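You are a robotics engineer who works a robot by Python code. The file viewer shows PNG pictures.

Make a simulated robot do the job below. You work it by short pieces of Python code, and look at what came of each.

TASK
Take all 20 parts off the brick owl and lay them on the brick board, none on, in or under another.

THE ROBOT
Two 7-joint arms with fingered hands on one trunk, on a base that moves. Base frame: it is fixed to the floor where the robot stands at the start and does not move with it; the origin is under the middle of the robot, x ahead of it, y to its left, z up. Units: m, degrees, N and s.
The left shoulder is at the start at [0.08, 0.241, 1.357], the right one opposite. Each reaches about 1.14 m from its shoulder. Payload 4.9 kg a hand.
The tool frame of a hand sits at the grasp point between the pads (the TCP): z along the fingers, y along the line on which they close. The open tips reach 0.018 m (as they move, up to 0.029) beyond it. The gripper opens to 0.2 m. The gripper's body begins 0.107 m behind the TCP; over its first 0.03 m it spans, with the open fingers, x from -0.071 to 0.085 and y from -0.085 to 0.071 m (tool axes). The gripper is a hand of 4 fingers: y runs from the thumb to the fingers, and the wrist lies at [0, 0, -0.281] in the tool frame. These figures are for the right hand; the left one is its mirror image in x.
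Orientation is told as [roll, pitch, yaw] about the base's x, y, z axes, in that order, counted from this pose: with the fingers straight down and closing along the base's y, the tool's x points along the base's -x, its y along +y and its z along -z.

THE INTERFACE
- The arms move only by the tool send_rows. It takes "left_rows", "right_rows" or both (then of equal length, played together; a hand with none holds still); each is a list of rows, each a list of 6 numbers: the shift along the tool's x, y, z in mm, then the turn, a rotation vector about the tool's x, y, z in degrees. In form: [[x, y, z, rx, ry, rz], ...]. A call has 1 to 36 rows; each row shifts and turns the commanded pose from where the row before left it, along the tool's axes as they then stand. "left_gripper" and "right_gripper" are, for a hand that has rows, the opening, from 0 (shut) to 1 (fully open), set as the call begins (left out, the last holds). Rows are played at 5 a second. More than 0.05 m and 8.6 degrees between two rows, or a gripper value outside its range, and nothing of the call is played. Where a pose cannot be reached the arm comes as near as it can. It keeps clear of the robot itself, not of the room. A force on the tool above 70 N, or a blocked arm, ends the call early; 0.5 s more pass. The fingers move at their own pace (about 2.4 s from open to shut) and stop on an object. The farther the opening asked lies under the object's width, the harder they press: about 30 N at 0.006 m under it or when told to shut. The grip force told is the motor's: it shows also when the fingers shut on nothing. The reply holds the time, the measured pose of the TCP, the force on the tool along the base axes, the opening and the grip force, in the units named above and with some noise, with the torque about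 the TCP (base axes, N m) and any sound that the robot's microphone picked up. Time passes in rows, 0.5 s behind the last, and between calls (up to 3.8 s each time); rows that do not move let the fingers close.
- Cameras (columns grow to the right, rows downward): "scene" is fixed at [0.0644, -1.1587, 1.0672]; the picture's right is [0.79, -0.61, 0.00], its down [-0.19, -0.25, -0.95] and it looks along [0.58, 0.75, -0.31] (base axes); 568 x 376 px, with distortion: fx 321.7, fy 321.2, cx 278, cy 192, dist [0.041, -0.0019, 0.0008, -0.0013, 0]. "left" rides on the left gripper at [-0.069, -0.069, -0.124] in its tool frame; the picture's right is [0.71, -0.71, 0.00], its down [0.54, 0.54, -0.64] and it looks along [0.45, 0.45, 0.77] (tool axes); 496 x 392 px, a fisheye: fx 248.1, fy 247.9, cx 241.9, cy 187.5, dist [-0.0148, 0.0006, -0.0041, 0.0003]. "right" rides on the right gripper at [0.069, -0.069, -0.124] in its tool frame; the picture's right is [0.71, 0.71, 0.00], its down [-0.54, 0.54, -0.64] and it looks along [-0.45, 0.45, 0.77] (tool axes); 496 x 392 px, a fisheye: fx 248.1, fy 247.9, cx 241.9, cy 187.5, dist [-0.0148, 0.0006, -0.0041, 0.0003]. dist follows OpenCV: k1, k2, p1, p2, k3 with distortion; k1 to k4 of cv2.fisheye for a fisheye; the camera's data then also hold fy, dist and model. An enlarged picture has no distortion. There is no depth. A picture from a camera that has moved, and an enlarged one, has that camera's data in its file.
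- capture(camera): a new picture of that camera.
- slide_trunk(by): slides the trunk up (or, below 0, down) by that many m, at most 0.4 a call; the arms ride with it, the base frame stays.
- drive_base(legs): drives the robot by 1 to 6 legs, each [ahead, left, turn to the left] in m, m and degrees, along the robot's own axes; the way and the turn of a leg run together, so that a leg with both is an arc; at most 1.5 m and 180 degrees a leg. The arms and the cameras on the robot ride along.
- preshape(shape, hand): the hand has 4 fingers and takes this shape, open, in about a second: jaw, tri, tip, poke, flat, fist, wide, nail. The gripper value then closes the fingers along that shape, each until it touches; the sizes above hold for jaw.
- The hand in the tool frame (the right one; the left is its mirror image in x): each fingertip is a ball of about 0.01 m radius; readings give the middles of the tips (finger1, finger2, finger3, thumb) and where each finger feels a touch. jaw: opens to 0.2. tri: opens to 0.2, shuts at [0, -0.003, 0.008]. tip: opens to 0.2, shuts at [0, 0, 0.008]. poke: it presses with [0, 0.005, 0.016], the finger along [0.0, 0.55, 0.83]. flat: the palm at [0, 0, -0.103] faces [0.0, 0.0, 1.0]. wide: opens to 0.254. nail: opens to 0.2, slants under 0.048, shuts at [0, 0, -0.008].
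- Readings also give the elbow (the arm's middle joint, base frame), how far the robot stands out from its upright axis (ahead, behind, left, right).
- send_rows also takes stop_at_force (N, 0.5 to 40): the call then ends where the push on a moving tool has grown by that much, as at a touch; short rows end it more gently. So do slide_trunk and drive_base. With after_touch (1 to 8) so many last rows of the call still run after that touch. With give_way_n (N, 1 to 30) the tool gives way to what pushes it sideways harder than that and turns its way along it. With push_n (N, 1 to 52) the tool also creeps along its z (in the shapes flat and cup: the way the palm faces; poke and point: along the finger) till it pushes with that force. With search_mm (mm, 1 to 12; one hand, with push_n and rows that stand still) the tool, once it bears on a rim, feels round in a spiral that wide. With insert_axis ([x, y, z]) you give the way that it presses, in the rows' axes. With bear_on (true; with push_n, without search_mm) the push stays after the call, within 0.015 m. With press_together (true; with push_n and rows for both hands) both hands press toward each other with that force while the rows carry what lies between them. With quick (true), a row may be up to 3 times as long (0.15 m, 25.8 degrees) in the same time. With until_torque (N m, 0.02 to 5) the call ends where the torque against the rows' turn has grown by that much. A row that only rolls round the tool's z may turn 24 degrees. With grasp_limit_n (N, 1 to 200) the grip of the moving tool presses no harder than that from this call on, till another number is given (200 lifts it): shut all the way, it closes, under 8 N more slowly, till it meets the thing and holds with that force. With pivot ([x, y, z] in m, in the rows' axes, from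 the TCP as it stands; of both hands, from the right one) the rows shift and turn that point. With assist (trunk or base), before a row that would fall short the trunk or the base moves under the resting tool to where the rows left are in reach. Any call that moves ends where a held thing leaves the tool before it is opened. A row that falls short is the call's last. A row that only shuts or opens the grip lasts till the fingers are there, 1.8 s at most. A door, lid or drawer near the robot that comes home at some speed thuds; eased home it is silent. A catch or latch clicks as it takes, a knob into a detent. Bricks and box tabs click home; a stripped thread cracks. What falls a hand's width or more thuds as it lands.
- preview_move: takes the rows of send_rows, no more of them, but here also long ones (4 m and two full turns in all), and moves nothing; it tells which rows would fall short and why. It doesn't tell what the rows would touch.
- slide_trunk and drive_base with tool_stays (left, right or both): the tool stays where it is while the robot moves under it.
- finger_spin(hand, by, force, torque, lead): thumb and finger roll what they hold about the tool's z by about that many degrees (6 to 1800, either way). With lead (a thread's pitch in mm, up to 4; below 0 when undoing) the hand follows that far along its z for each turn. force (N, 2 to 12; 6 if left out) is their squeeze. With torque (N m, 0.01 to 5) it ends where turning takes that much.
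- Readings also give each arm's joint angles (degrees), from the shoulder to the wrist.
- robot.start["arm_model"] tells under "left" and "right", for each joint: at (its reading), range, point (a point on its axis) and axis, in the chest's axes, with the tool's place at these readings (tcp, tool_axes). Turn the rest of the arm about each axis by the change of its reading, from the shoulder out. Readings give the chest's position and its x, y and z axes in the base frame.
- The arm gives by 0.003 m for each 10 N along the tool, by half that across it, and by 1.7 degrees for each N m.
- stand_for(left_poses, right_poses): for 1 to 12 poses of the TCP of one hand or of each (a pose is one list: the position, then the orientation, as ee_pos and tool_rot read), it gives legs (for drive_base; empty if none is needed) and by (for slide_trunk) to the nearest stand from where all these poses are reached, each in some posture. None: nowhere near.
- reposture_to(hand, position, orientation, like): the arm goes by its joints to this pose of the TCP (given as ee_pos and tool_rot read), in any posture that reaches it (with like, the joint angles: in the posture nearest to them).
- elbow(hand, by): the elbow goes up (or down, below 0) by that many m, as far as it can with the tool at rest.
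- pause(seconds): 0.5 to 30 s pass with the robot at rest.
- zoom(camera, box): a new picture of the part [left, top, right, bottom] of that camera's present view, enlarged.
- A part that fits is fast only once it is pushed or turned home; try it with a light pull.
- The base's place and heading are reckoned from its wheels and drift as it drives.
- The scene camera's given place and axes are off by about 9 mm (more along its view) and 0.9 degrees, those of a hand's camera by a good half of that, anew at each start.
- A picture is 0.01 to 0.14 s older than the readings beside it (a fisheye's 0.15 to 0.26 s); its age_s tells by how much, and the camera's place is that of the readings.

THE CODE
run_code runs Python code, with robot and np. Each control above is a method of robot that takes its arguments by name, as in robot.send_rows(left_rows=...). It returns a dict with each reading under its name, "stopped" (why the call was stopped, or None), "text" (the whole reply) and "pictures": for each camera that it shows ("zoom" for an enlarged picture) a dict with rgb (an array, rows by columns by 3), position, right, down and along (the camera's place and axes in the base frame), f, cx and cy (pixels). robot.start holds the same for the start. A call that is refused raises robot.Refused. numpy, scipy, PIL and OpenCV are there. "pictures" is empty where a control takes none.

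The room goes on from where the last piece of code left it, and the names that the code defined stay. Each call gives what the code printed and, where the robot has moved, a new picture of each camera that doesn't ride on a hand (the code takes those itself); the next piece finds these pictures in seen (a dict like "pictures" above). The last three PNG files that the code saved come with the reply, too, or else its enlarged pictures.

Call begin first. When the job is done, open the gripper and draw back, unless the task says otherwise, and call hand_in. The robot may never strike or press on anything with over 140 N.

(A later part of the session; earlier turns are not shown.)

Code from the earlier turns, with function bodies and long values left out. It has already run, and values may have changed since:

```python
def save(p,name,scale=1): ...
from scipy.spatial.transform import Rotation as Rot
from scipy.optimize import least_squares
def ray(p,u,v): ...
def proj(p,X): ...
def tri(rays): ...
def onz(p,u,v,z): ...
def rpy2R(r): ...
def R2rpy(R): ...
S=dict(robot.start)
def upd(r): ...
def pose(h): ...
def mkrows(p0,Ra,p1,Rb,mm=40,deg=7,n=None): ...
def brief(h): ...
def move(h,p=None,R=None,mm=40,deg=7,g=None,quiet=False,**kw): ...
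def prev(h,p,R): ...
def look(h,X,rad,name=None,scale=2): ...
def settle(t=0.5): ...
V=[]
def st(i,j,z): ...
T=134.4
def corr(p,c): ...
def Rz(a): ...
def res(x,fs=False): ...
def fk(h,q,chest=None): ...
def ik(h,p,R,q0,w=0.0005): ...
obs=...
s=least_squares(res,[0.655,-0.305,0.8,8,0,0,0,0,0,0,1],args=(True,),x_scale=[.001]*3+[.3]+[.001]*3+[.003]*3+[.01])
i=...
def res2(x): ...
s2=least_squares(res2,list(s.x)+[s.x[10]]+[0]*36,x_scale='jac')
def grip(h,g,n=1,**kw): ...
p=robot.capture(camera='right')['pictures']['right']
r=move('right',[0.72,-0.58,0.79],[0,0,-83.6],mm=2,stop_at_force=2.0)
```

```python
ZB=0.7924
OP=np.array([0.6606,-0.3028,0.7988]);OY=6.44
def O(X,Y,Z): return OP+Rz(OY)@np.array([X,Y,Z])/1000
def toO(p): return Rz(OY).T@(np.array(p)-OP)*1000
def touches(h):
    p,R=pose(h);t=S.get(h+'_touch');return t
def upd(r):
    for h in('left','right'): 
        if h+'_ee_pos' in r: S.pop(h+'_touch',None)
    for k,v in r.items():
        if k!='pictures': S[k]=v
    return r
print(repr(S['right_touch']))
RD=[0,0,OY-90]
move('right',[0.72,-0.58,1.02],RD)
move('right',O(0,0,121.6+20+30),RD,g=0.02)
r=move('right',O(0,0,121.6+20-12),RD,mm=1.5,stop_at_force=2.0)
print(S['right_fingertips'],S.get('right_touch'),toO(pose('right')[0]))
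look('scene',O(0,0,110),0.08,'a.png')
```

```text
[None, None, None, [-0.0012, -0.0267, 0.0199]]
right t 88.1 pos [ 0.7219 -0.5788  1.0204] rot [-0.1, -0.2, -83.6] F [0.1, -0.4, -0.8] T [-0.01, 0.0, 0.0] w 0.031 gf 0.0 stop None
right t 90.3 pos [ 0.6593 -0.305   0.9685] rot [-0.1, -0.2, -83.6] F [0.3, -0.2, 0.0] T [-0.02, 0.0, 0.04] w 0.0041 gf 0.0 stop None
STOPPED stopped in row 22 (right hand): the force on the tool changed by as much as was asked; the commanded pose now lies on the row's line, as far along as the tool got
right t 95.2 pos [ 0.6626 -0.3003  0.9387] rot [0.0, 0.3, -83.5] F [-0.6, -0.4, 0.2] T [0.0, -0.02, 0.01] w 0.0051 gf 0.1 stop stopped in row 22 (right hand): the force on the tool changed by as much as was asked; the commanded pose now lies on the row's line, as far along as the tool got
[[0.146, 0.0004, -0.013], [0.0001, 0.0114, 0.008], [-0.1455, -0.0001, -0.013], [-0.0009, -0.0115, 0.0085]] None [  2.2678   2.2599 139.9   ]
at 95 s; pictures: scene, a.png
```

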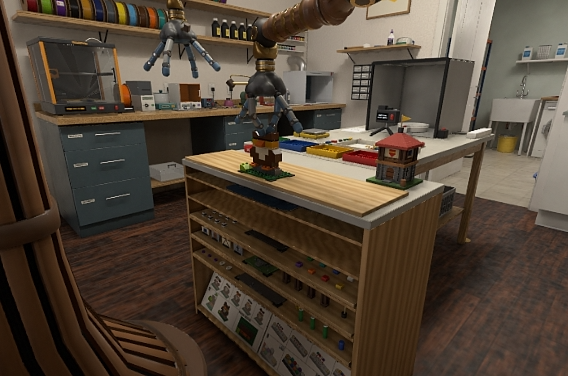

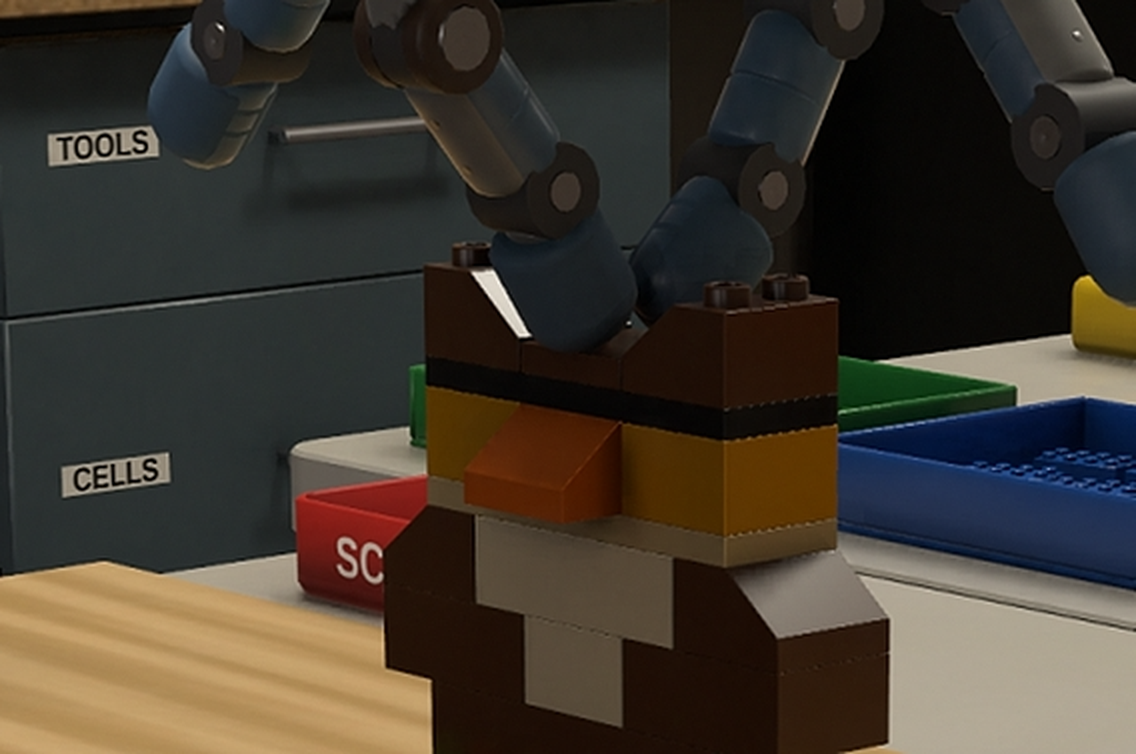

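```python
def tO(h):
    p,R=pose(h);t=S.get(h+'_touch')
    if t is None: return None
    return [None if x is None else toO(p+R@np.array(x)).round(1).tolist() for x in t]
def tipsO(h):
    p,R=pose(h);return [toO(p+R@np.array(x)).round(1).tolist() for x in S[h+'_fingertips']]
def avgpose(h,n=3):
    ps=[];Rs=[]
    for i in range(n):
        settle(0.5);p,R=pose(h);ps.append(p);Rs.append(R)
    p=np.mean(ps,0);R=Rot.from_matrix(np.array(Rs)).mean().as_matrix()
    S[h+'_ee_pos']=p.tolist();S[h+'_tool_rot']=R2rpy(R).round(2).tolist();return np.array(ps)
r=upd(robot.send_rows(right_rows=[[0]*6]*6,push_n=2.5));brief('right');print(toO(pose('right')[0]),tO('right'),tipsO('right'))
for i in range(3):
    settle();print(toO(pose('right')[0]),S['right_tool_rot'],S['right_contact_force'],tO('right'))
move('right',O(0,0,185),RD)
print([toO(x) for x in avgpose('right',4)])
```

```text
right t 96.6 pos [ 0.6614 -0.3014  0.9382] rot [0.0, 0.3, -83.5] F [0.5, 0.0, 3.1] T [-0.03, 0.08, 0.02] w 0.005 gf 0.0 stop None
[  0.952    1.3014 139.4   ] [None, None, None, [-11.6, 0.5, 119.9]] [[1.2, 147.2, 153.2], [12.4, 1.5, 131.4], [1.0, -144.3, 151.6], [-10.5, 0.4, 130.9]]
[  0.8638   1.412  139.6   ] [0.0, 0.3, -83.5] [0.4, -1.3, 2.7] [None, None, None, [-12.3, -0.2, 120.5]]
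[  0.9632   1.4008 139.6   ] [0.0, 0.3, -83.5] [-1.1, -0.6, 2.3] [None, None, None, [-11.7, 0.2, 120.6]]
[  0.9632   1.4008 139.6   ] [0.0, 0.3, -83.5] [0.3, -0.6, 2.5] [None, None, None, [-12.1, 0.3, 120.6]]
right t 99.0 pos [ 0.6616 -0.3037  0.9831] rot [-0.3, -0.1, -83.6] F [0.4, 0.2, -0.2] T [0.02, 0.0, -0.03] w 0.0052 gf 0.1 stop None
[array([  0.8703,  -1.2052, 184.2   ]), array([  0.7934,  -0.9953, 184.1   ]), array([  0.7934,  -0.9953, 184.1   ]), array([  0.7934,  -0.9953, 184.1   ])]
at 101 s; pictures: scene
```

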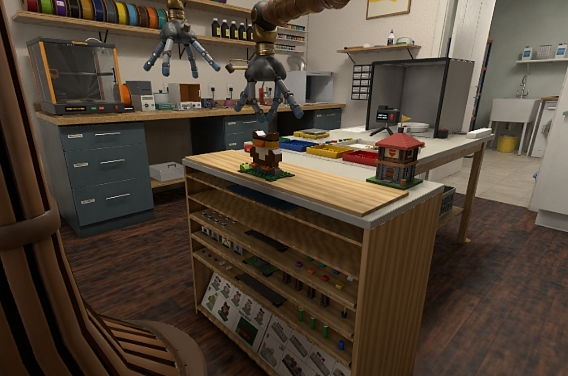

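```python
OP[2]=0.7977
def err(h,p,R):
    if np.shape(R)==(3,): R=rpy2R(R)
    a,B=pose(h);return np.linalg.norm(a-p)*1000,np.degrees(np.linalg.norm(Rot.from_matrix(B.T@R).as_rotvec()))
def pmove(h,p,R,tol=0.7,tolr=0.5,n=3,**kw):
    p=np.array(p,float)
    for i in range(n):
        r=move(h,p,R,quiet=True,**kw)
        if r['stopped']: break
        settle();e=err(h,p,R)
        if e[0]<tol and e[1]<tolr: break
    return r
def show(h):
    print(h[0],'O',toO(pose(h)[0]).round(1),'rot',S[h+'_tool_rot'],'F',S[h+'_contact_force'],'T',S[h+'_wrist_torque'],'w',S[h+'_grip_width'],'gf',S[h+'_grasp_force'],'touch',tO(h),'|',S.get('stopped') or '',[l for l in S['text'].split('\n') if 'sound' in l or 'heard' in l])
pmove('right',O(0,-37,170),RD,g=0.25)
pmove('right',O(0,-37,134),RD,mm=10,stop_at_force=4);show('right')
r=grip('right',0,1,grasp_limit_n=15);settle();show('right');print(tipsO('right'))
look('scene',O(0,0,75),0.11,'a.png')
```

```text
r O [ -0.3 -35.9 133. ] rot [-0.1, 0.1, -83.6] F [0.1, -0.4, -0.4] T [-0.02, 0.0, 0.01] w 0.0495 gf 0.1 touch None |  []
r O [ -0.3 -35.9 132.7] rot [-0.1, 0.1, -83.6] F [0.3, -1.0, -0.4] T [0.01, -0.01, 0.01] w 0.0272 gf 15.1 touch [None, [14.4, -35.4, 124.9], None, [-17.5, -35.8, 124.8]] |  []
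[[-0.9, 82.9, 128.0], [21.9, -35.3, 124.8], [-0.2, -154.9, 128.5], [-23.3, -35.8, 124.2]]
at 111 s; pictures: scene, a.png
```

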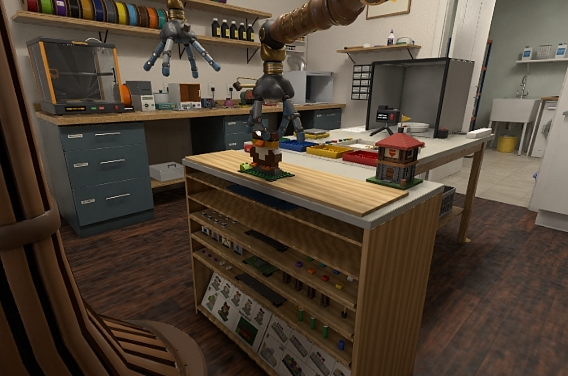

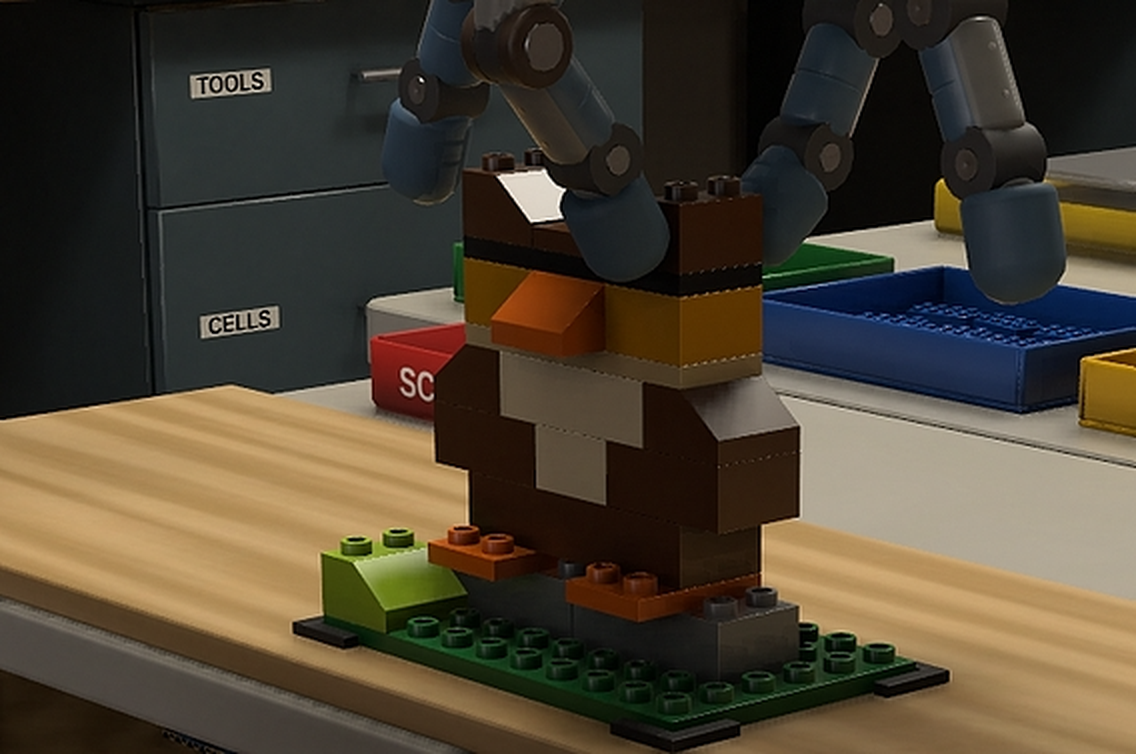

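```python
def step(h,d,n_still=2,rv=(0,0,0),**kw):
    p,R=pose(h);row=list(R.T@(Rz(OY)@np.array(d,float)))+list(R.T@(Rz(OY)@np.array(rv,float)))
    return upd(robot.send_rows(**{h+'_rows':[[float(x) for x in row]]+[[0]*6]*n_still},**kw))
for i in range(4):
    r=step('right',[0,0,1]);show('right')
    if r['stopped'] or S['right_contact_force'][2]<-9: break
print(r['text'])
look('scene',O(0,0,75),0.11,'a.png')
```

```text
r O [ -1.4 -36.5 134.7] rot [-0.1, 0.1, -83.6] F [0.6, 1.1, 0.1] T [0.01, -0.02, 0.01] w 0.0268 gf 15.1 touch [None, [13.6, -36.2, 127.0], None, [-18.1, -36.0, 127.8]] |  []
r O [ -0.5 -36.3 137. ] rot [-0.1, 0.1, -83.6] F [1.2, 0.1, -1.5] T [-0.03, -0.03, 0.03] w 0.0268 gf 14.8 touch [None, [14.3, -36.3, 129.0], None, [-17.6, -36.8, 129.0]] |  []
r O [ -0.1 -36.  136.5] rot [-0.1, 0.1, -83.6] F [-0.2, 0.3, -2.3] T [0.04, -0.01, 0.0] w 0.0268 gf 14.7 touch [None, [14.8, -35.4, 128.3], None, [-16.9, -36.3, 128.5]] |  []
r O [ -1.4 -35.5 138.2] rot [-0.1, 0.1, -83.6] F [-0.1, -0.9, -1.9] T [-0.01, 0.03, -0.03] w 0.0268 gf 14.7 touch [None, [13.1, -36.1, 129.9], None, [-18.6, -35.1, 129.9]] |  []
time_s: 114.9
left_ee_pos: [0.5614, 0.1187, 1.1182]
left_tool_rot: [-0.3, -0.1, -50.1]
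left_contact_force: [0.9, -0.5, 0.3]
left_mean force: [-0.47, -0.43, 0.06]
left_wrist_torque: [-0.02, 0.03, 0.02]
left_grip_width: 0.1996
left_grasp_force: 0.0
left_shape: tip
left_fingertips: [[-0.1474, 0.0, -0.0138], [0.0001, 0.1095, 0.0079], [0.1482, 0.0003, -0.0138], [-0.0004, -0.1099, 0.0077]]
left_joint angles: [75.3, 108.9, -96.1, 121.5, 103.5, -74.8, 75.4]
left_elbow: [0.1968, 0.3231, 1.4993]
right_ee_pos: [0.6632, -0.3382, 0.9359]
right_tool_rot: [-0.1, 0.1, -83.6]
right_contact_force: [-0.1, -0.9, -1.9]
right_mean force: [-0.25, -0.15, -1.65]
right_wrist_torque: [-0.01, 0.03, -0.03]
right_grip_width: 0.0268
right_grasp_force: 14.7
right_shape: tip
right_fingertips: [[0.1155, -0.0008, 0.0057], [0.0006, 0.0222, 0.0079], [-0.115, -0.0007, 0.0067], [-0.0005, -0.0241, 0.0078]]
right_touch: [-, [-0.0006, 0.0145, 0.0083], -, [0.0003, -0.0172, 0.0083]]
right_joint angles: [36.0, 80.6, -101.0, 112.2, 76.7, -83.5, 79.5]
right_elbow: [0.5812, -0.7405, 1.2761]
right joints allow a turn about the tool's z of: [110.0, -250.0]
trunk travel left (down, up): [-0.378, 0.462]
robot x, y, heading: [0.0622, -0.342, 8.0]
stands out: [0.672, 0.3, 0.727, 0.544]
chest position: [0.0763, -0.3464, 1.3592]
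chest axes: [[0.9901, 0.1398, -0.0095], [-0.1398, 0.9902, 0.0036], [0.0099, -0.0022, 0.9999]]
at 115 s; pictures: scene, a.png
```

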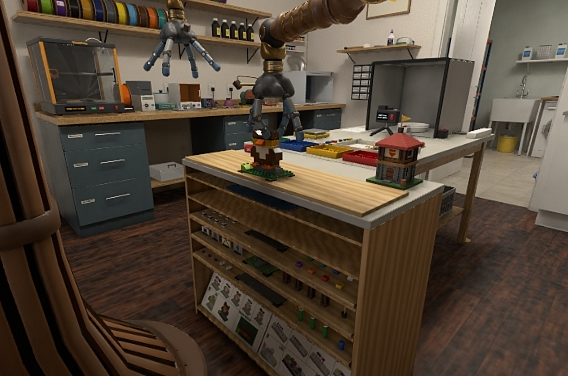

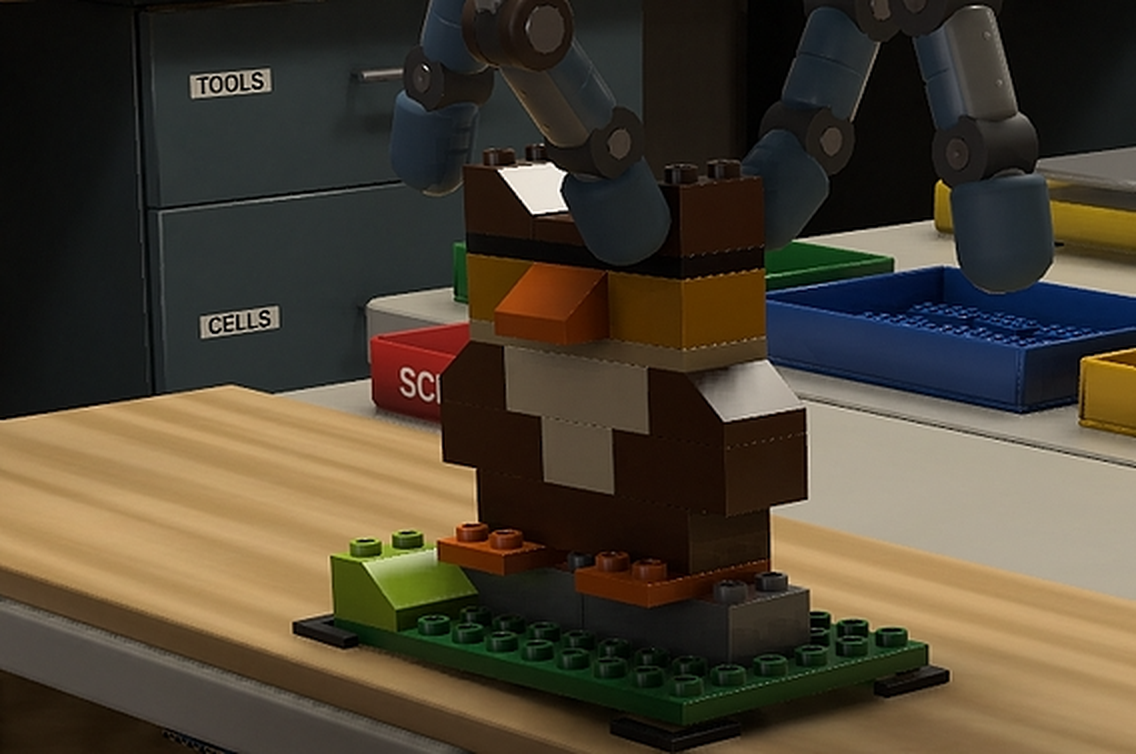

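```python
for i in range(2):
    r=step('right',[0,2.3,0]);show('right');print(S['right_mean force'])
look('scene',O(0,0,20),0.09,'a.png')
for i in range(4):
    r=step('right',[0,-1.1,-1.1]);show('right');print(S['right_mean force'])
look('scene',O(0,0,20),0.09,'b.png')
```

```text
r O [  0.4 -34.1 138.7] rot [-0.1, 0.0, -83.6] F [-0.5, -1.2, -0.4] T [-0.07, 0.01, 0.04] w 0.0267 gf 14.8 touch [None, [15.8, -34.4, 130.3], None, [-16.6, -33.4, 131.2]] |  []
[-0.12, -0.42, -0.22]
r O [ -1.5 -32.3 138.1] rot [-0.1, 0.0, -83.6] F [-0.1, -0.6, -0.4] T [0.01, -0.05, -0.01] w 0.0264 gf 15.4 touch [None, [13.3, -32.3, 130.2], None, [-18.7, -32.2, 130.1]] |  []
[0.32, -1.3, -0.07]
r O [  1.1 -33.2 139. ] rot [-0.1, 0.1, -83.6] F [0.3, -1.0, -0.5] T [-0.01, -0.01, -0.01] w 0.0265 gf 14.4 touch [None, [15.9, -32.7, 130.6], None, [-16.0, -32.9, 130.5]] |  []
[-0.43, -0.69, -0.7]
r O [ -0.4 -33.6 137.1] rot [-0.1, 0.1, -83.6] F [0.0, -1.7, -0.4] T [-0.05, 0.0, 0.02] w 0.0265 gf 14.7 touch [None, [14.7, -34.0, 129.4], None, [-16.2, -34.2, 128.9]] |  []
[-0.37, -1.02, -0.67]
r O [ -0.6 -33.6 135.5] rot [0.0, 0.1, -83.6] F [0.2, -0.1, 1.6] T [-0.03, 0.0, -0.05] w 0.0265 gf 14.9 touch [None, [14.1, -34.0, 127.4], None, [-17.7, -33.3, 127.4]] |  []
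[0.49, 0.42, 1.56]
r O [ -0.5 -35.4 136.4] rot [-0.1, 0.2, -83.7] F [0.6, 2.0, 3.0] T [0.0, -0.02, -0.03] w 0.0265 gf 15.4 touch [None, [14.7, -35.6, 128.2], None, [-18.6, -35.5, 128.9]] |  []
[0.32, 1.85, 3.24]
at 119 s; pictures: scene, a.png, b.png
```

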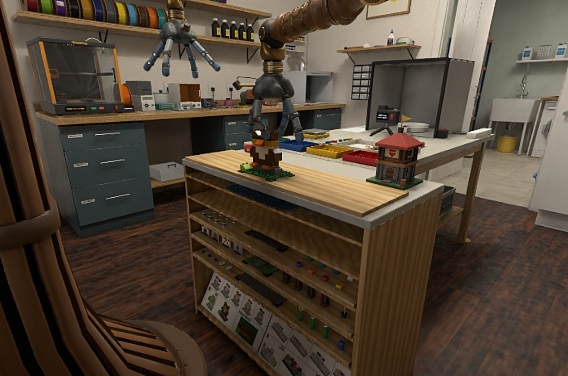

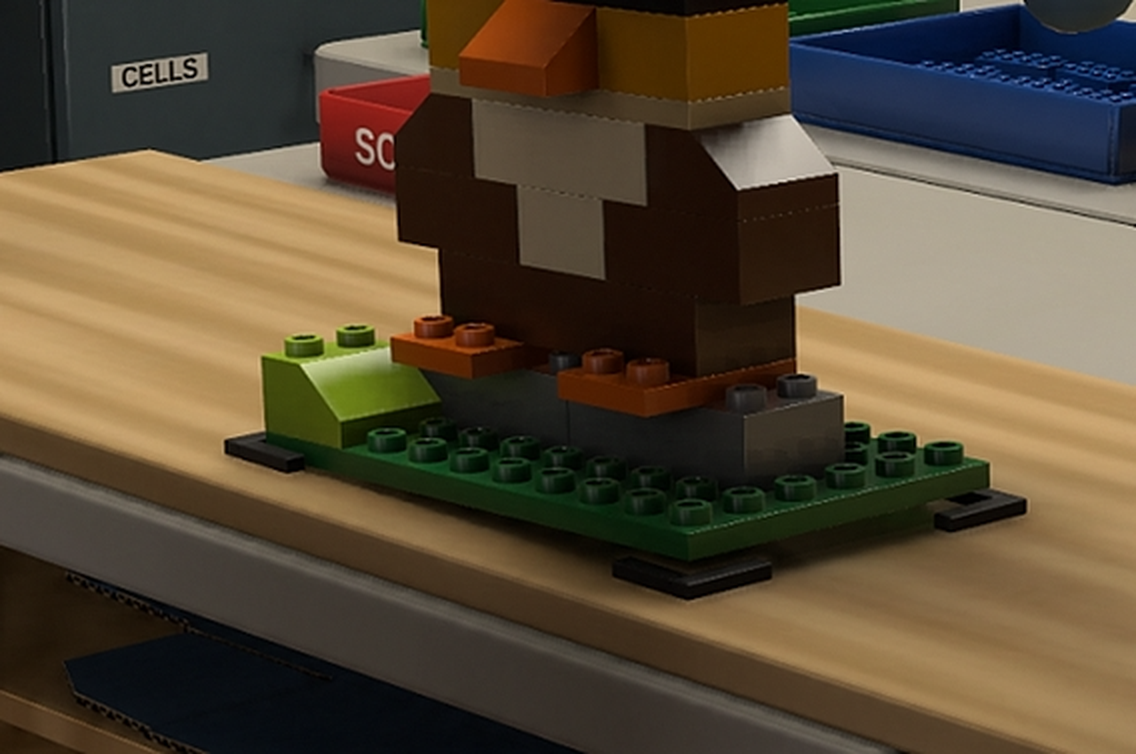

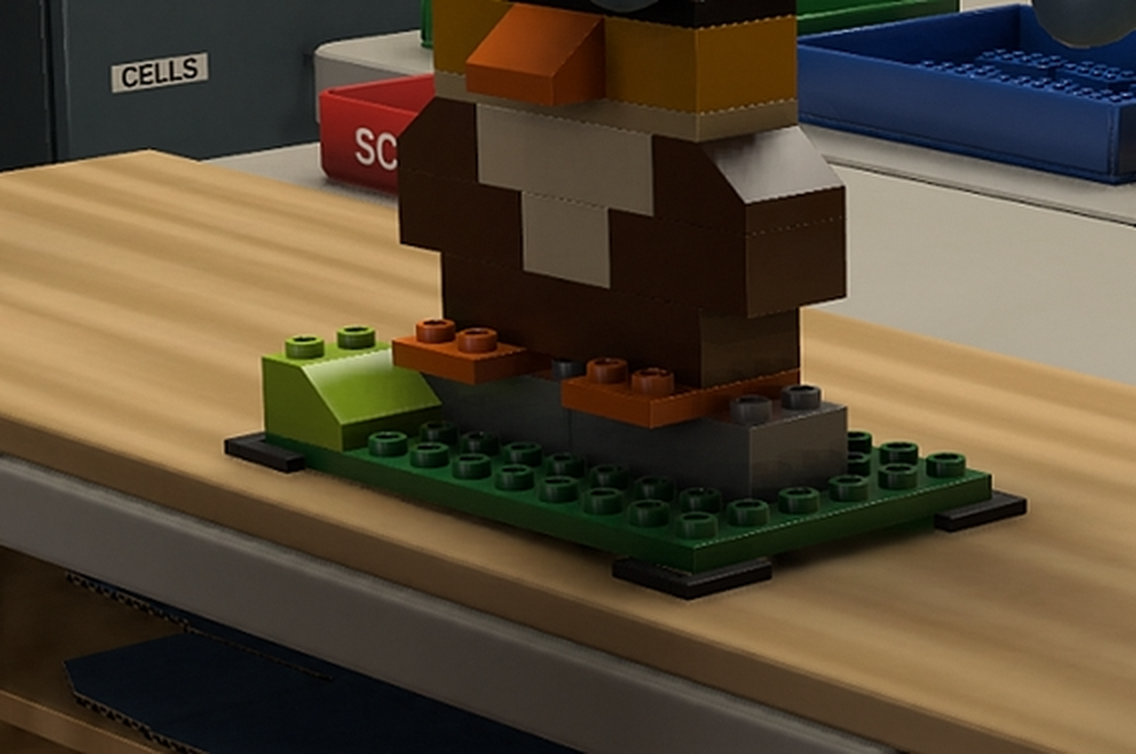

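```python
step('right',[0,0,0.6])
for i in range(4):
    r=step('right',[0,2.0,0]);show('right');print(S['right_mean force'])
    if S['right_mean force'][1]<-4: break
look('scene',O(0,0,20),0.09,'a.png')
```

```text
r O [ -0.3 -35.  136.4] rot [-0.2, 0.1, -83.6] F [-0.4, -1.3, 3.6] T [0.01, 0.0, -0.02] w 0.0265 gf 15.3 touch [None, [14.5, -35.7, 128.8], None, [-17.5, -34.3, 128.8]] |  []
[-0.58, -1.01, 3.13]
r O [ -0.3 -31.5 136.4] rot [-0.1, 0.1, -83.6] F [1.2, -2.3, 1.4] T [-0.03, -0.02, 0.04] w 0.0265 gf 15.2 touch [None, [13.9, -30.6, 128.5], None, [-17.6, -31.1, 128.6]] |  []
[0.59, -2.51, 2.48]
r O [ -0.7 -32.6 135.7] rot [-0.2, 0.1, -83.5] F [0.5, -4.1, 3.2] T [-0.08, -0.01, 0.03] w 0.0263 gf 15.0 touch [None, [14.5, -32.8, 127.7], None, [-17.3, -32.4, 127.8]] |  []
[0.49, -4.03, 3.03]
at 122 s; pictures: scene, a.png
```

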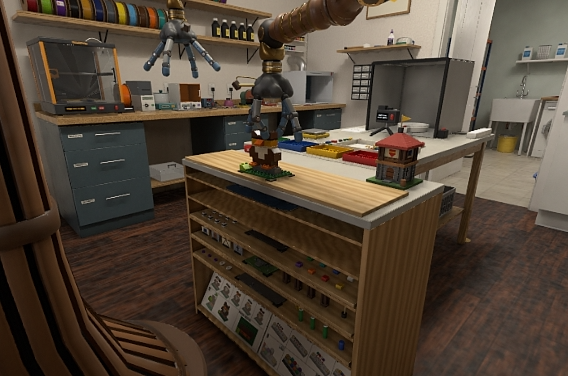

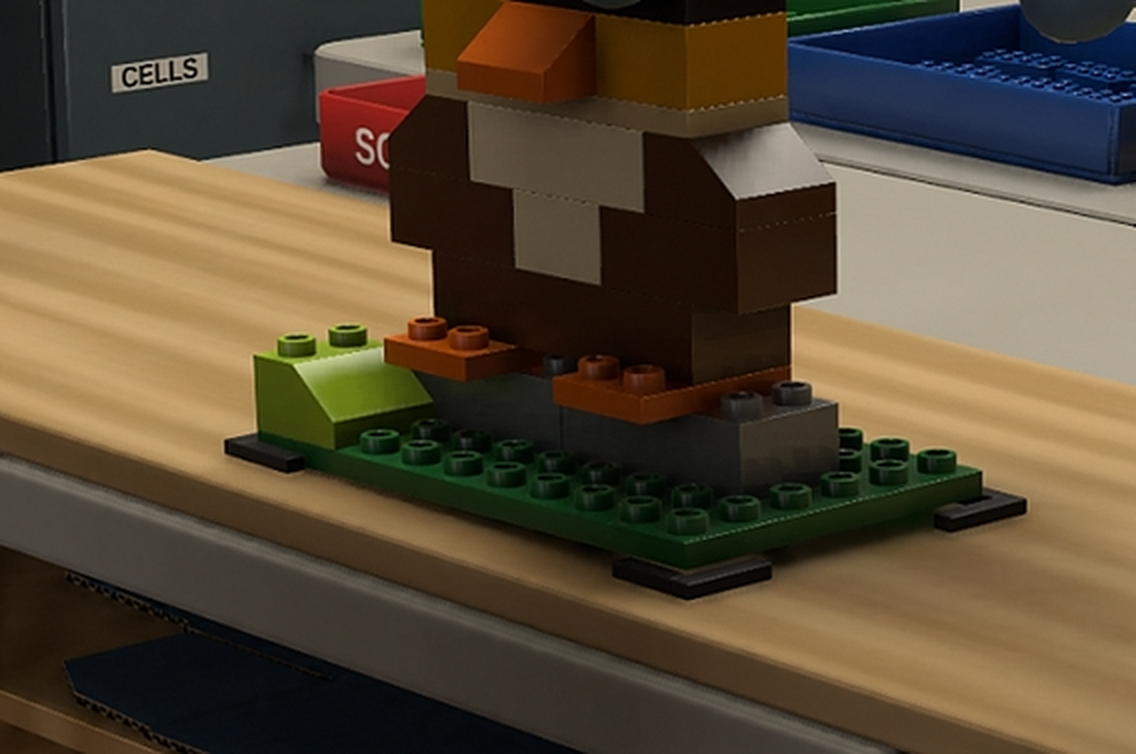

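```python
for i in range(3):
    r=step('right',[0,-1.8,-0.7]);show('right');print(S['right_mean force'])
look('scene',O(0,0,20),0.09,'a.png')
```

```text
r O [ -0.1 -32.9 133.8] rot [-0.1, 0.1, -83.5] F [0.7, -2.9, 2.4] T [-0.04, -0.04, 0.07] w 0.0263 gf 15.3 touch [None, [14.7, -32.7, 126.2], None, [-17.5, -33.1, 126.1]] |  []
[0.09, -3.58, 2.51]
r O [ -0.7 -33.9 134.7] rot [-0.1, 0.2, -83.6] F [0.6, -1.8, 1.3] T [0.0, -0.03, 0.02] w 0.0264 gf 14.9 touch [None, [13.4, -33.6, 126.7], None, [-17.5, -34.2, 126.9]] |  []
[0.37, -1.34, 1.23]
r O [ -0.7 -36.4 132.9] rot [-0.1, 0.2, -83.6] F [-1.2, 0.5, 3.3] T [0.0, -0.01, -0.01] w 0.0267 gf 14.9 touch [None, [14.3, -36.8, 124.9], None, [-17.5, -36.5, 124.6]] |  []
[0.69, -0.01, 1.45]
at 125 s; pictures: scene, a.png
```

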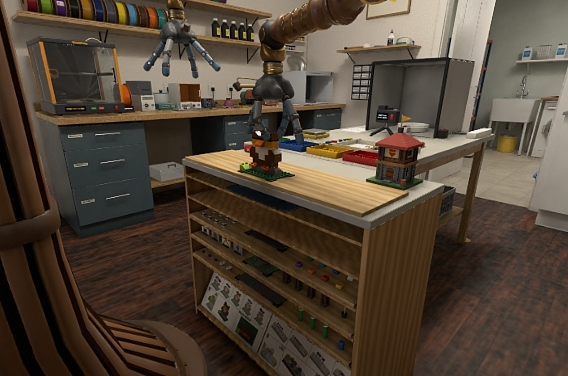

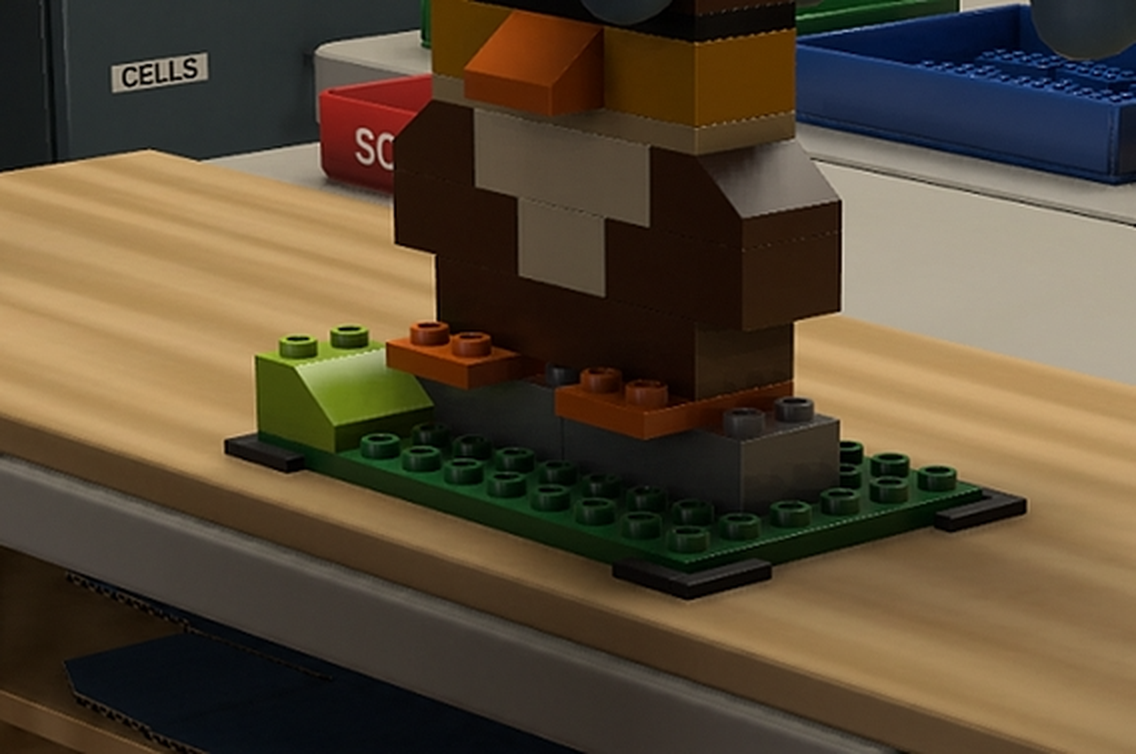

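```python
def extra():
    known=('time_s','left_','right_','trunk','robot x','stands','chest','right joints','left joints')
    return [l for l in S['text'].split('\n') if not l.startswith(known)]
def FO(h): 
    f=S.get(h+'_mean force') or S[h+'_contact_force'];return (Rz(OY).T@np.array(f)).round(1),(Rz(OY).T@np.array(S[h+'_wrist_torque'])).round(2)
def upd(r):
    for h in('left','right'): 
        if h+'_ee_pos' in r: S.pop(h+'_touch',None);S.pop(h+'_mean force',None)
    for k,v in r.items():
        if k!='pictures': S[k]=v
    return r
def show(h):
    f,t=FO(h)
    print(h[0],'O',toO(pose(h)[0]).round(1),'rot',S[h+'_tool_rot'],'F',f,'T',t,'w',S[h+'_grip_width'],'gf',S[h+'_grasp_force'],'touch',[x for x in (tO(h) or []) if x],extra())
def tilt(h,piv,rv,d=(0,0,0),n_still=2,**kw):
    p,R=pose(h);Q=Rot.from_rotvec(np.radians(Rz(OY)@np.array(rv,float))).as_matrix();c=O(*piv)
    dp=(c+Q@(p-c)-p)*1000
    return step(h,Rz(OY).T@dp+np.array(d,float),n_still,rv,**kw)
grip('right',0,2,grasp_limit_n=25);show('right')
step('right',[0,0,-1.0]);show('right')
for i in range(4):
    tilt('right',(14.5,-36,115.2),(0,1.5,0));show('right')
    if abs(FO('right')[1][1])>0.35: break
look('scene',O(0,0,70),0.1,'a.png')
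```

```text
r O [ -0.7 -36.6 132.6] rot [-0.3, 0.2, -83.7] F [-1.   0.5  2.2] T [ 0.01 -0.04 -0.07] w 0.0271 gf 25.0 touch [[14.7, -35.9, 124.5], [-16.7, -36.8, 125.7]] []
r O [ -0.8 -36.4 132.5] rot [-0.2, 0.2, -83.7] F [-0.7 -0.4  3.4] T [-0.02 -0.05 -0.04] w 0.0271 gf 25.1 touch [[13.4, -35.9, 123.8], [-16.8, -35.9, 125.5]] []
r O [ -0.3 -36.2 132.5] rot [-1.2, 0.2, -83.2] F [-0.6 -1.8  2.5] T [-0.01 -0.11 -0.01] w 0.0271 gf 24.8 touch [[14.5, -36.5, 124.2], [-17.6, -36.3, 126.1]] []
r O [ -0.2 -34.8 132.6] rot [-2.5, 0.4, -83.2] F [-0.  -0.6  2. ] T [ 0.02 -0.16 -0.03] w 0.0271 gf 25.4 touch [[14.8, -33.9, 123.6], [-17.3, -35.1, 125.2]] []
r O [  1.  -36.1 133.1] rot [-4.1, 0.0, -83.3] F [ 0.4 -0.2  1.6] T [-0.03 -0.19 -0.01] w 0.0271 gf 25.2 touch [[15.1, -36.6, 123.8], [-16.8, -35.3, 127.0]] ['heard: pop']
r O [  1.6 -36.  133.2] rot [-5.6, 0.5, -83.4] F [ 0.1 -0.6  1.5] T [-0.05 -0.18 -0.03] w 0.0272 gf 24.8 touch [[14.7, -36.1, 124.0], [-16.2, -35.8, 128.4]] []
at 129 s; pictures: scene, a.png
```

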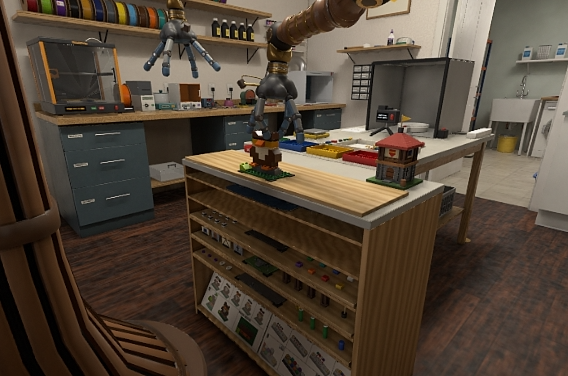

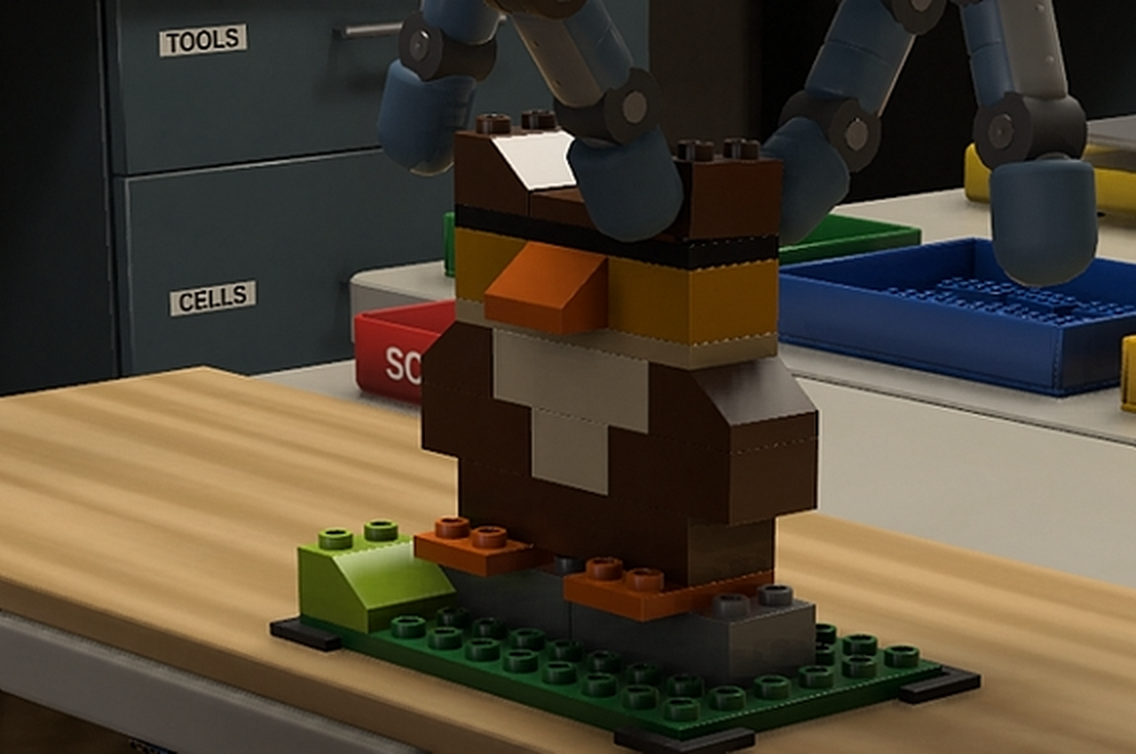

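```python
for i in range(3):
    tilt('right',(-17.5,-36,115.2),(0,-1.5,0),d=(0,0,1.0));show('right')
look('scene',O(0,0,70),0.1,'a.png')
```

```text
r O [  1.  -36.2 133.5] rot [-4.6, 0.2, -83.4] F [ 0.1  0.  -1.8] T [ 0.02 -0.08 -0.05] w 0.0272 gf 25.0 touch [[14.9, -35.9, 124.7], [-16.1, -36.1, 128.8]] []
r O [  0.8 -35.7 135.8] rot [-3.1, 0.3, -83.5] F [ 0.3 -0.2 -1.6] T [-0.   -0.02 -0.01] w 0.0268 gf 25.1 touch [[14.4, -36.1, 126.6], [-15.9, -35.4, 129.4]] []
r O [  0.6 -35.  137. ] rot [-1.8, 0.3, -83.5] F [-0.5  0.4 -1.8] T [0.   0.02 0.  ] w 0.0267 gf 24.9 touch [[14.6, -34.9, 129.0], [-15.9, -35.2, 130.6]] []
at 131 s; pictures: scene, a.png
```

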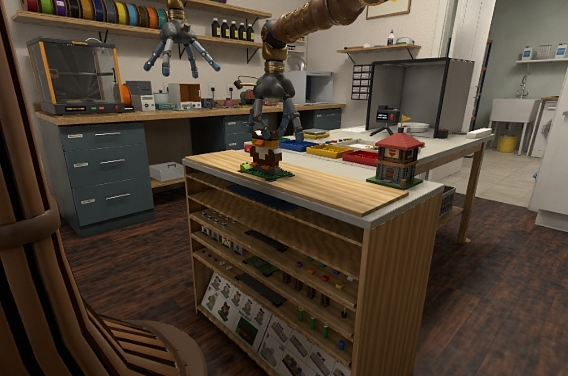

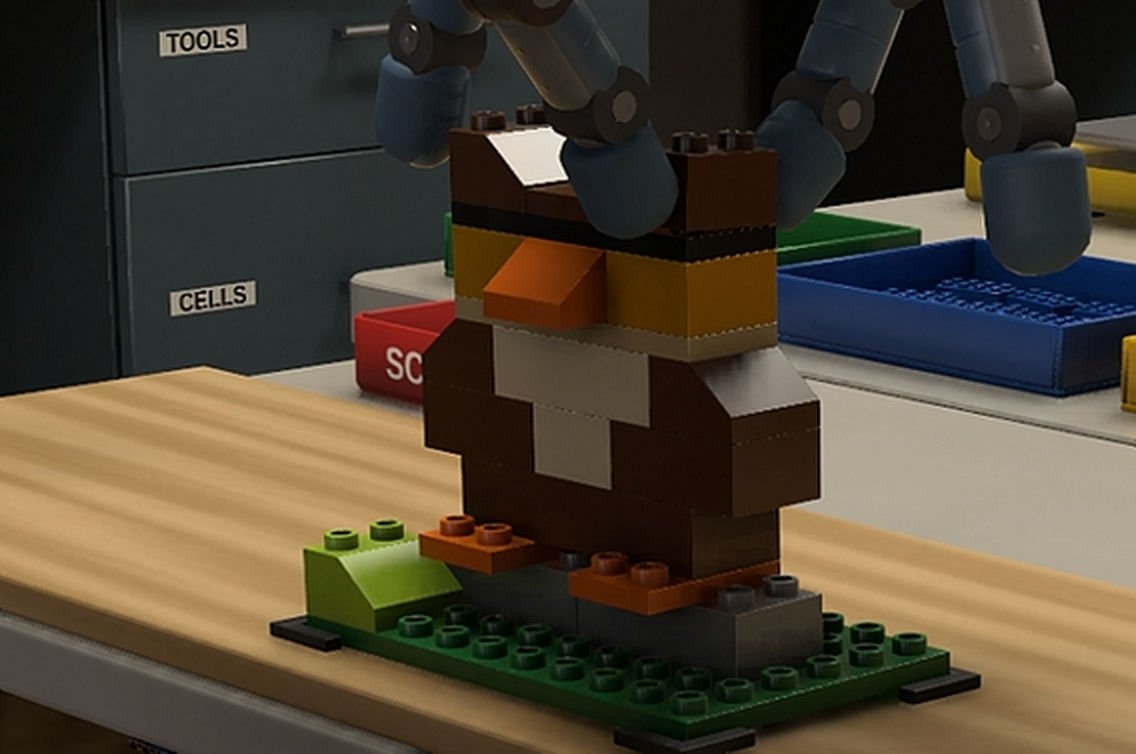

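```python
for i in range(3):
    r=step('right',[0,2.0,-0.3]);show('right')
    if FO('right')[0][1]<-3.5: break
look('scene',O(0,0,70),0.1,'a.png')
for i in range(3):
    r=step('right',[-0.2,-1.9,-0.8]);show('right')
look('scene',O(0,0,70),0.1,'b.png')
```

```text
r O [ -1.1 -32.7 136.7] rot [-1.8, 0.3, -83.5] F [ 0.7 -1.2  0.1] T [-0.01  0.03  0.01] w 0.0271 gf 24.8 touch [[13.5, -32.6, 127.8], [-16.8, -32.8, 130.1]] []
r O [ -0.2 -34.  136. ] rot [-1.8, 0.2, -83.4] F [ 0.8 -2.4  1.6] T [-0.05  0.04  0.03] w 0.027 gf 25.4 touch [[16.0, -33.8, 128.1], [-16.8, -34.3, 129.1]] []
r O [  0.1 -29.6 137.8] rot [-1.8, 0.2, -83.4] F [ 1.7 -4.5  3.9] T [-0.09  0.01  0.06] w 0.0271 gf 25.6 touch [[15.8, -30.4, 129.6], [-16.3, -29.4, 131.1]] []
r O [  0.3 -32.3 136.4] rot [-1.8, 0.2, -83.4] F [ 1.4 -4.   3. ] T [-0.03  0.01  0.05] w 0.0271 gf 25.1 touch [[16.2, -33.4, 127.8], [-16.6, -32.4, 129.9]] []
r O [  0.6 -33.9 135.4] rot [-1.7, 0.2, -83.3] F [ 0.9 -2.9  1.5] T [-0.01  0.04  0.02] w 0.027 gf 24.7 touch [[16.9, -33.0, 126.9], [-15.2, -33.2, 128.9]] []
r O [ -1.4 -34.4 135.4] rot [-1.8, 0.2, -83.4] F [ 1.  -0.5  0.7] T [ 0.    0.02 -0.03] w 0.0261 gf 25.4 touch [[13.0, -33.5, 127.0], [-17.4, -34.0, 129.0]] []
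at 136 s; pictures: scene, a.png, b.png
```

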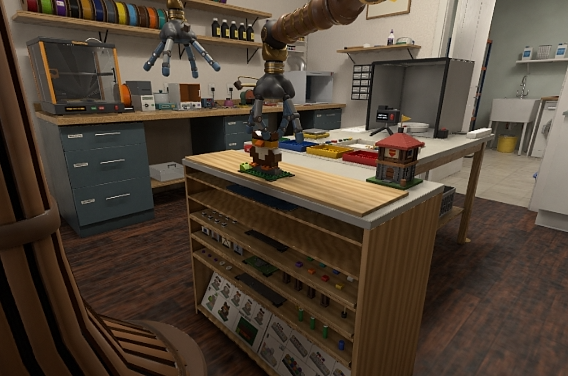

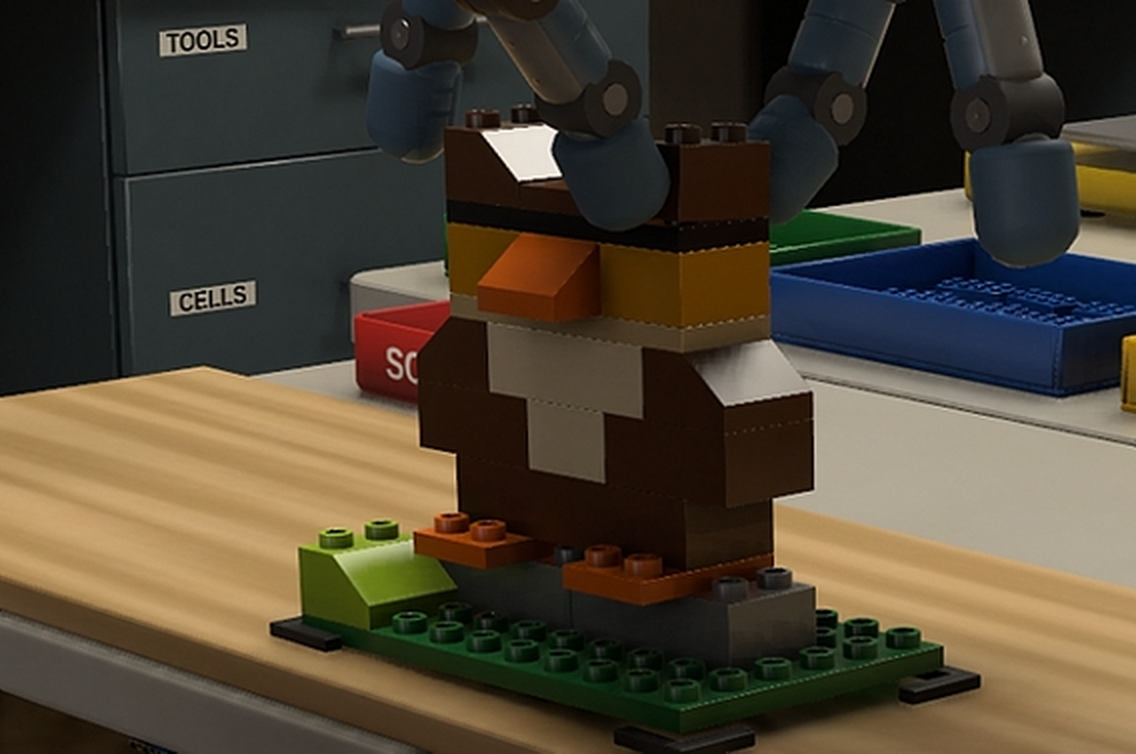

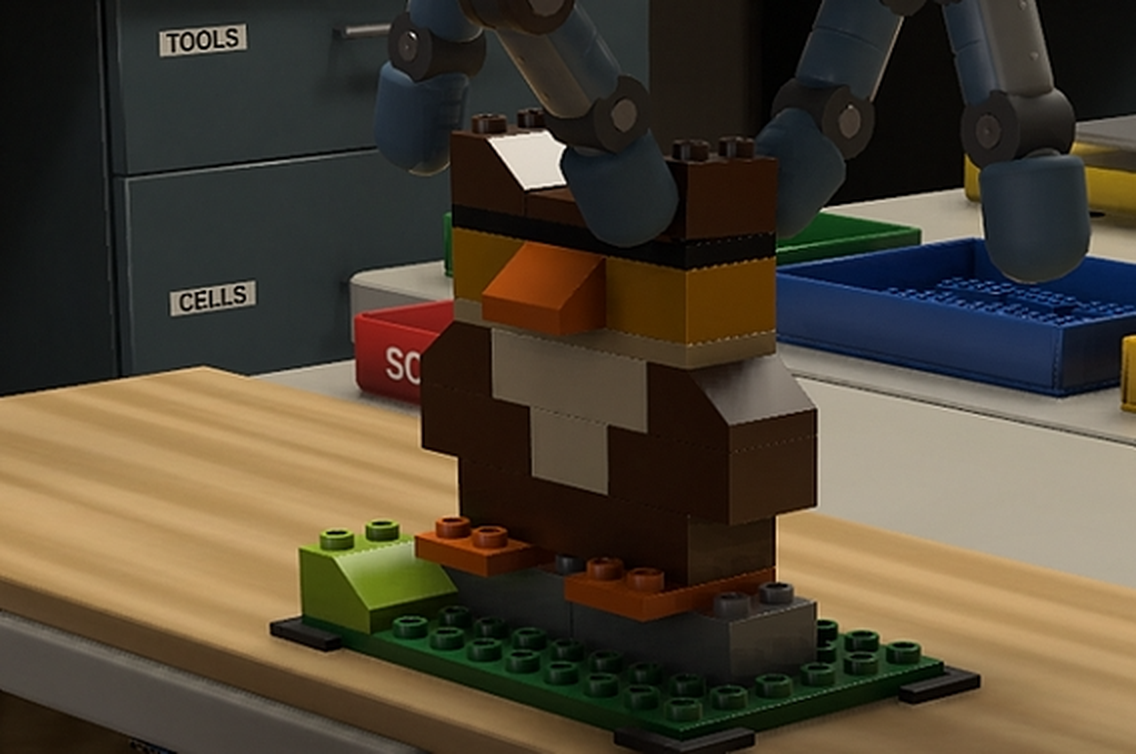

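```python
for i in range(8):
    fz=FO('right')[0][2]
    tilt('right',(14.5,-36,115.2),(0,1.8,0),d=(0,0,float(np.clip((fz-2.5)*0.3,-0.6,0.6))));show('right')
    if abs(FO('right')[1][1])>0.4 or (i>2 and abs(FO('right')[1][1])<0.07): break
look('scene',O(0,0,70),0.1,'a.png');look('scene',O(0,-32,120),0.04,'b.png')
```

```text
r O [ -0.2 -34.7 134.6] rot [-3.2, 0.4, -83.6] F [ 1.1 -0.7  0. ] T [-0.03 -0.07  0.  ] w 0.0264 gf 25.1 touch [[14.4, -34.6, 125.7], [-16.6, -34.1, 128.5]] []
r O [  1.6 -35.2 134.4] rot [-5.1, 0.4, -83.6] F [ 1.4 -1.6  1.7] T [-0.05 -0.07 -0.01] w 0.0264 gf 25.1 touch [[16.2, -35.6, 125.0], [-16.1, -35.0, 127.0]] []
r O [  2.7 -34.9 134.5] rot [-6.7, 0.0, -83.7] F [ 1.3 -1.2  1.1] T [-0.   -0.13  0.  ] w 0.0265 gf 25.2 touch [[16.9, -35.5, 124.2], [-15.4, -35.1, 127.9]] []
r O [  3.2 -34.5 134.8] rot [-8.3, 0.4, -83.5] F [ 1.1 -2.   0.8] T [-0.01 -0.21 -0.03] w 0.0269 gf 24.4 touch [[17.0, -34.6, 124.4], [-14.2, -35.2, 130.3]] []
r O [  1.8 -34.4 134.4] rot [-10.2, 0.1, -83.4] F [ 0.9 -1.6  0.7] T [-0.04 -0.15 -0.03] w 0.0269 gf 25.0 touch [[14.4, -35.1, 123.9], [-16.4, -34.6, 130.9]] []
r O [  2.3 -34.4 134.7] rot [-12.0, 0.2, -83.6] F [ 1.2 -1.6  3.5] T [ 0.01 -0.12  0.01] w 0.0269 gf 24.9 touch [[15.3, -34.8, 124.4], [-15.2, -35.2, 131.4]] []
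r O [  4.7 -35.3 134.6] rot [-13.9, 0.4, -83.5] F [ 0.6 -1.4  3.2] T [-0.03 -0.05  0.01] w 0.0271 gf 24.7 touch [[17.4, -35.4, 123.0], [-13.6, -35.7, 132.3]] []
at 141 s; pictures: scene, a.png, b.png
```

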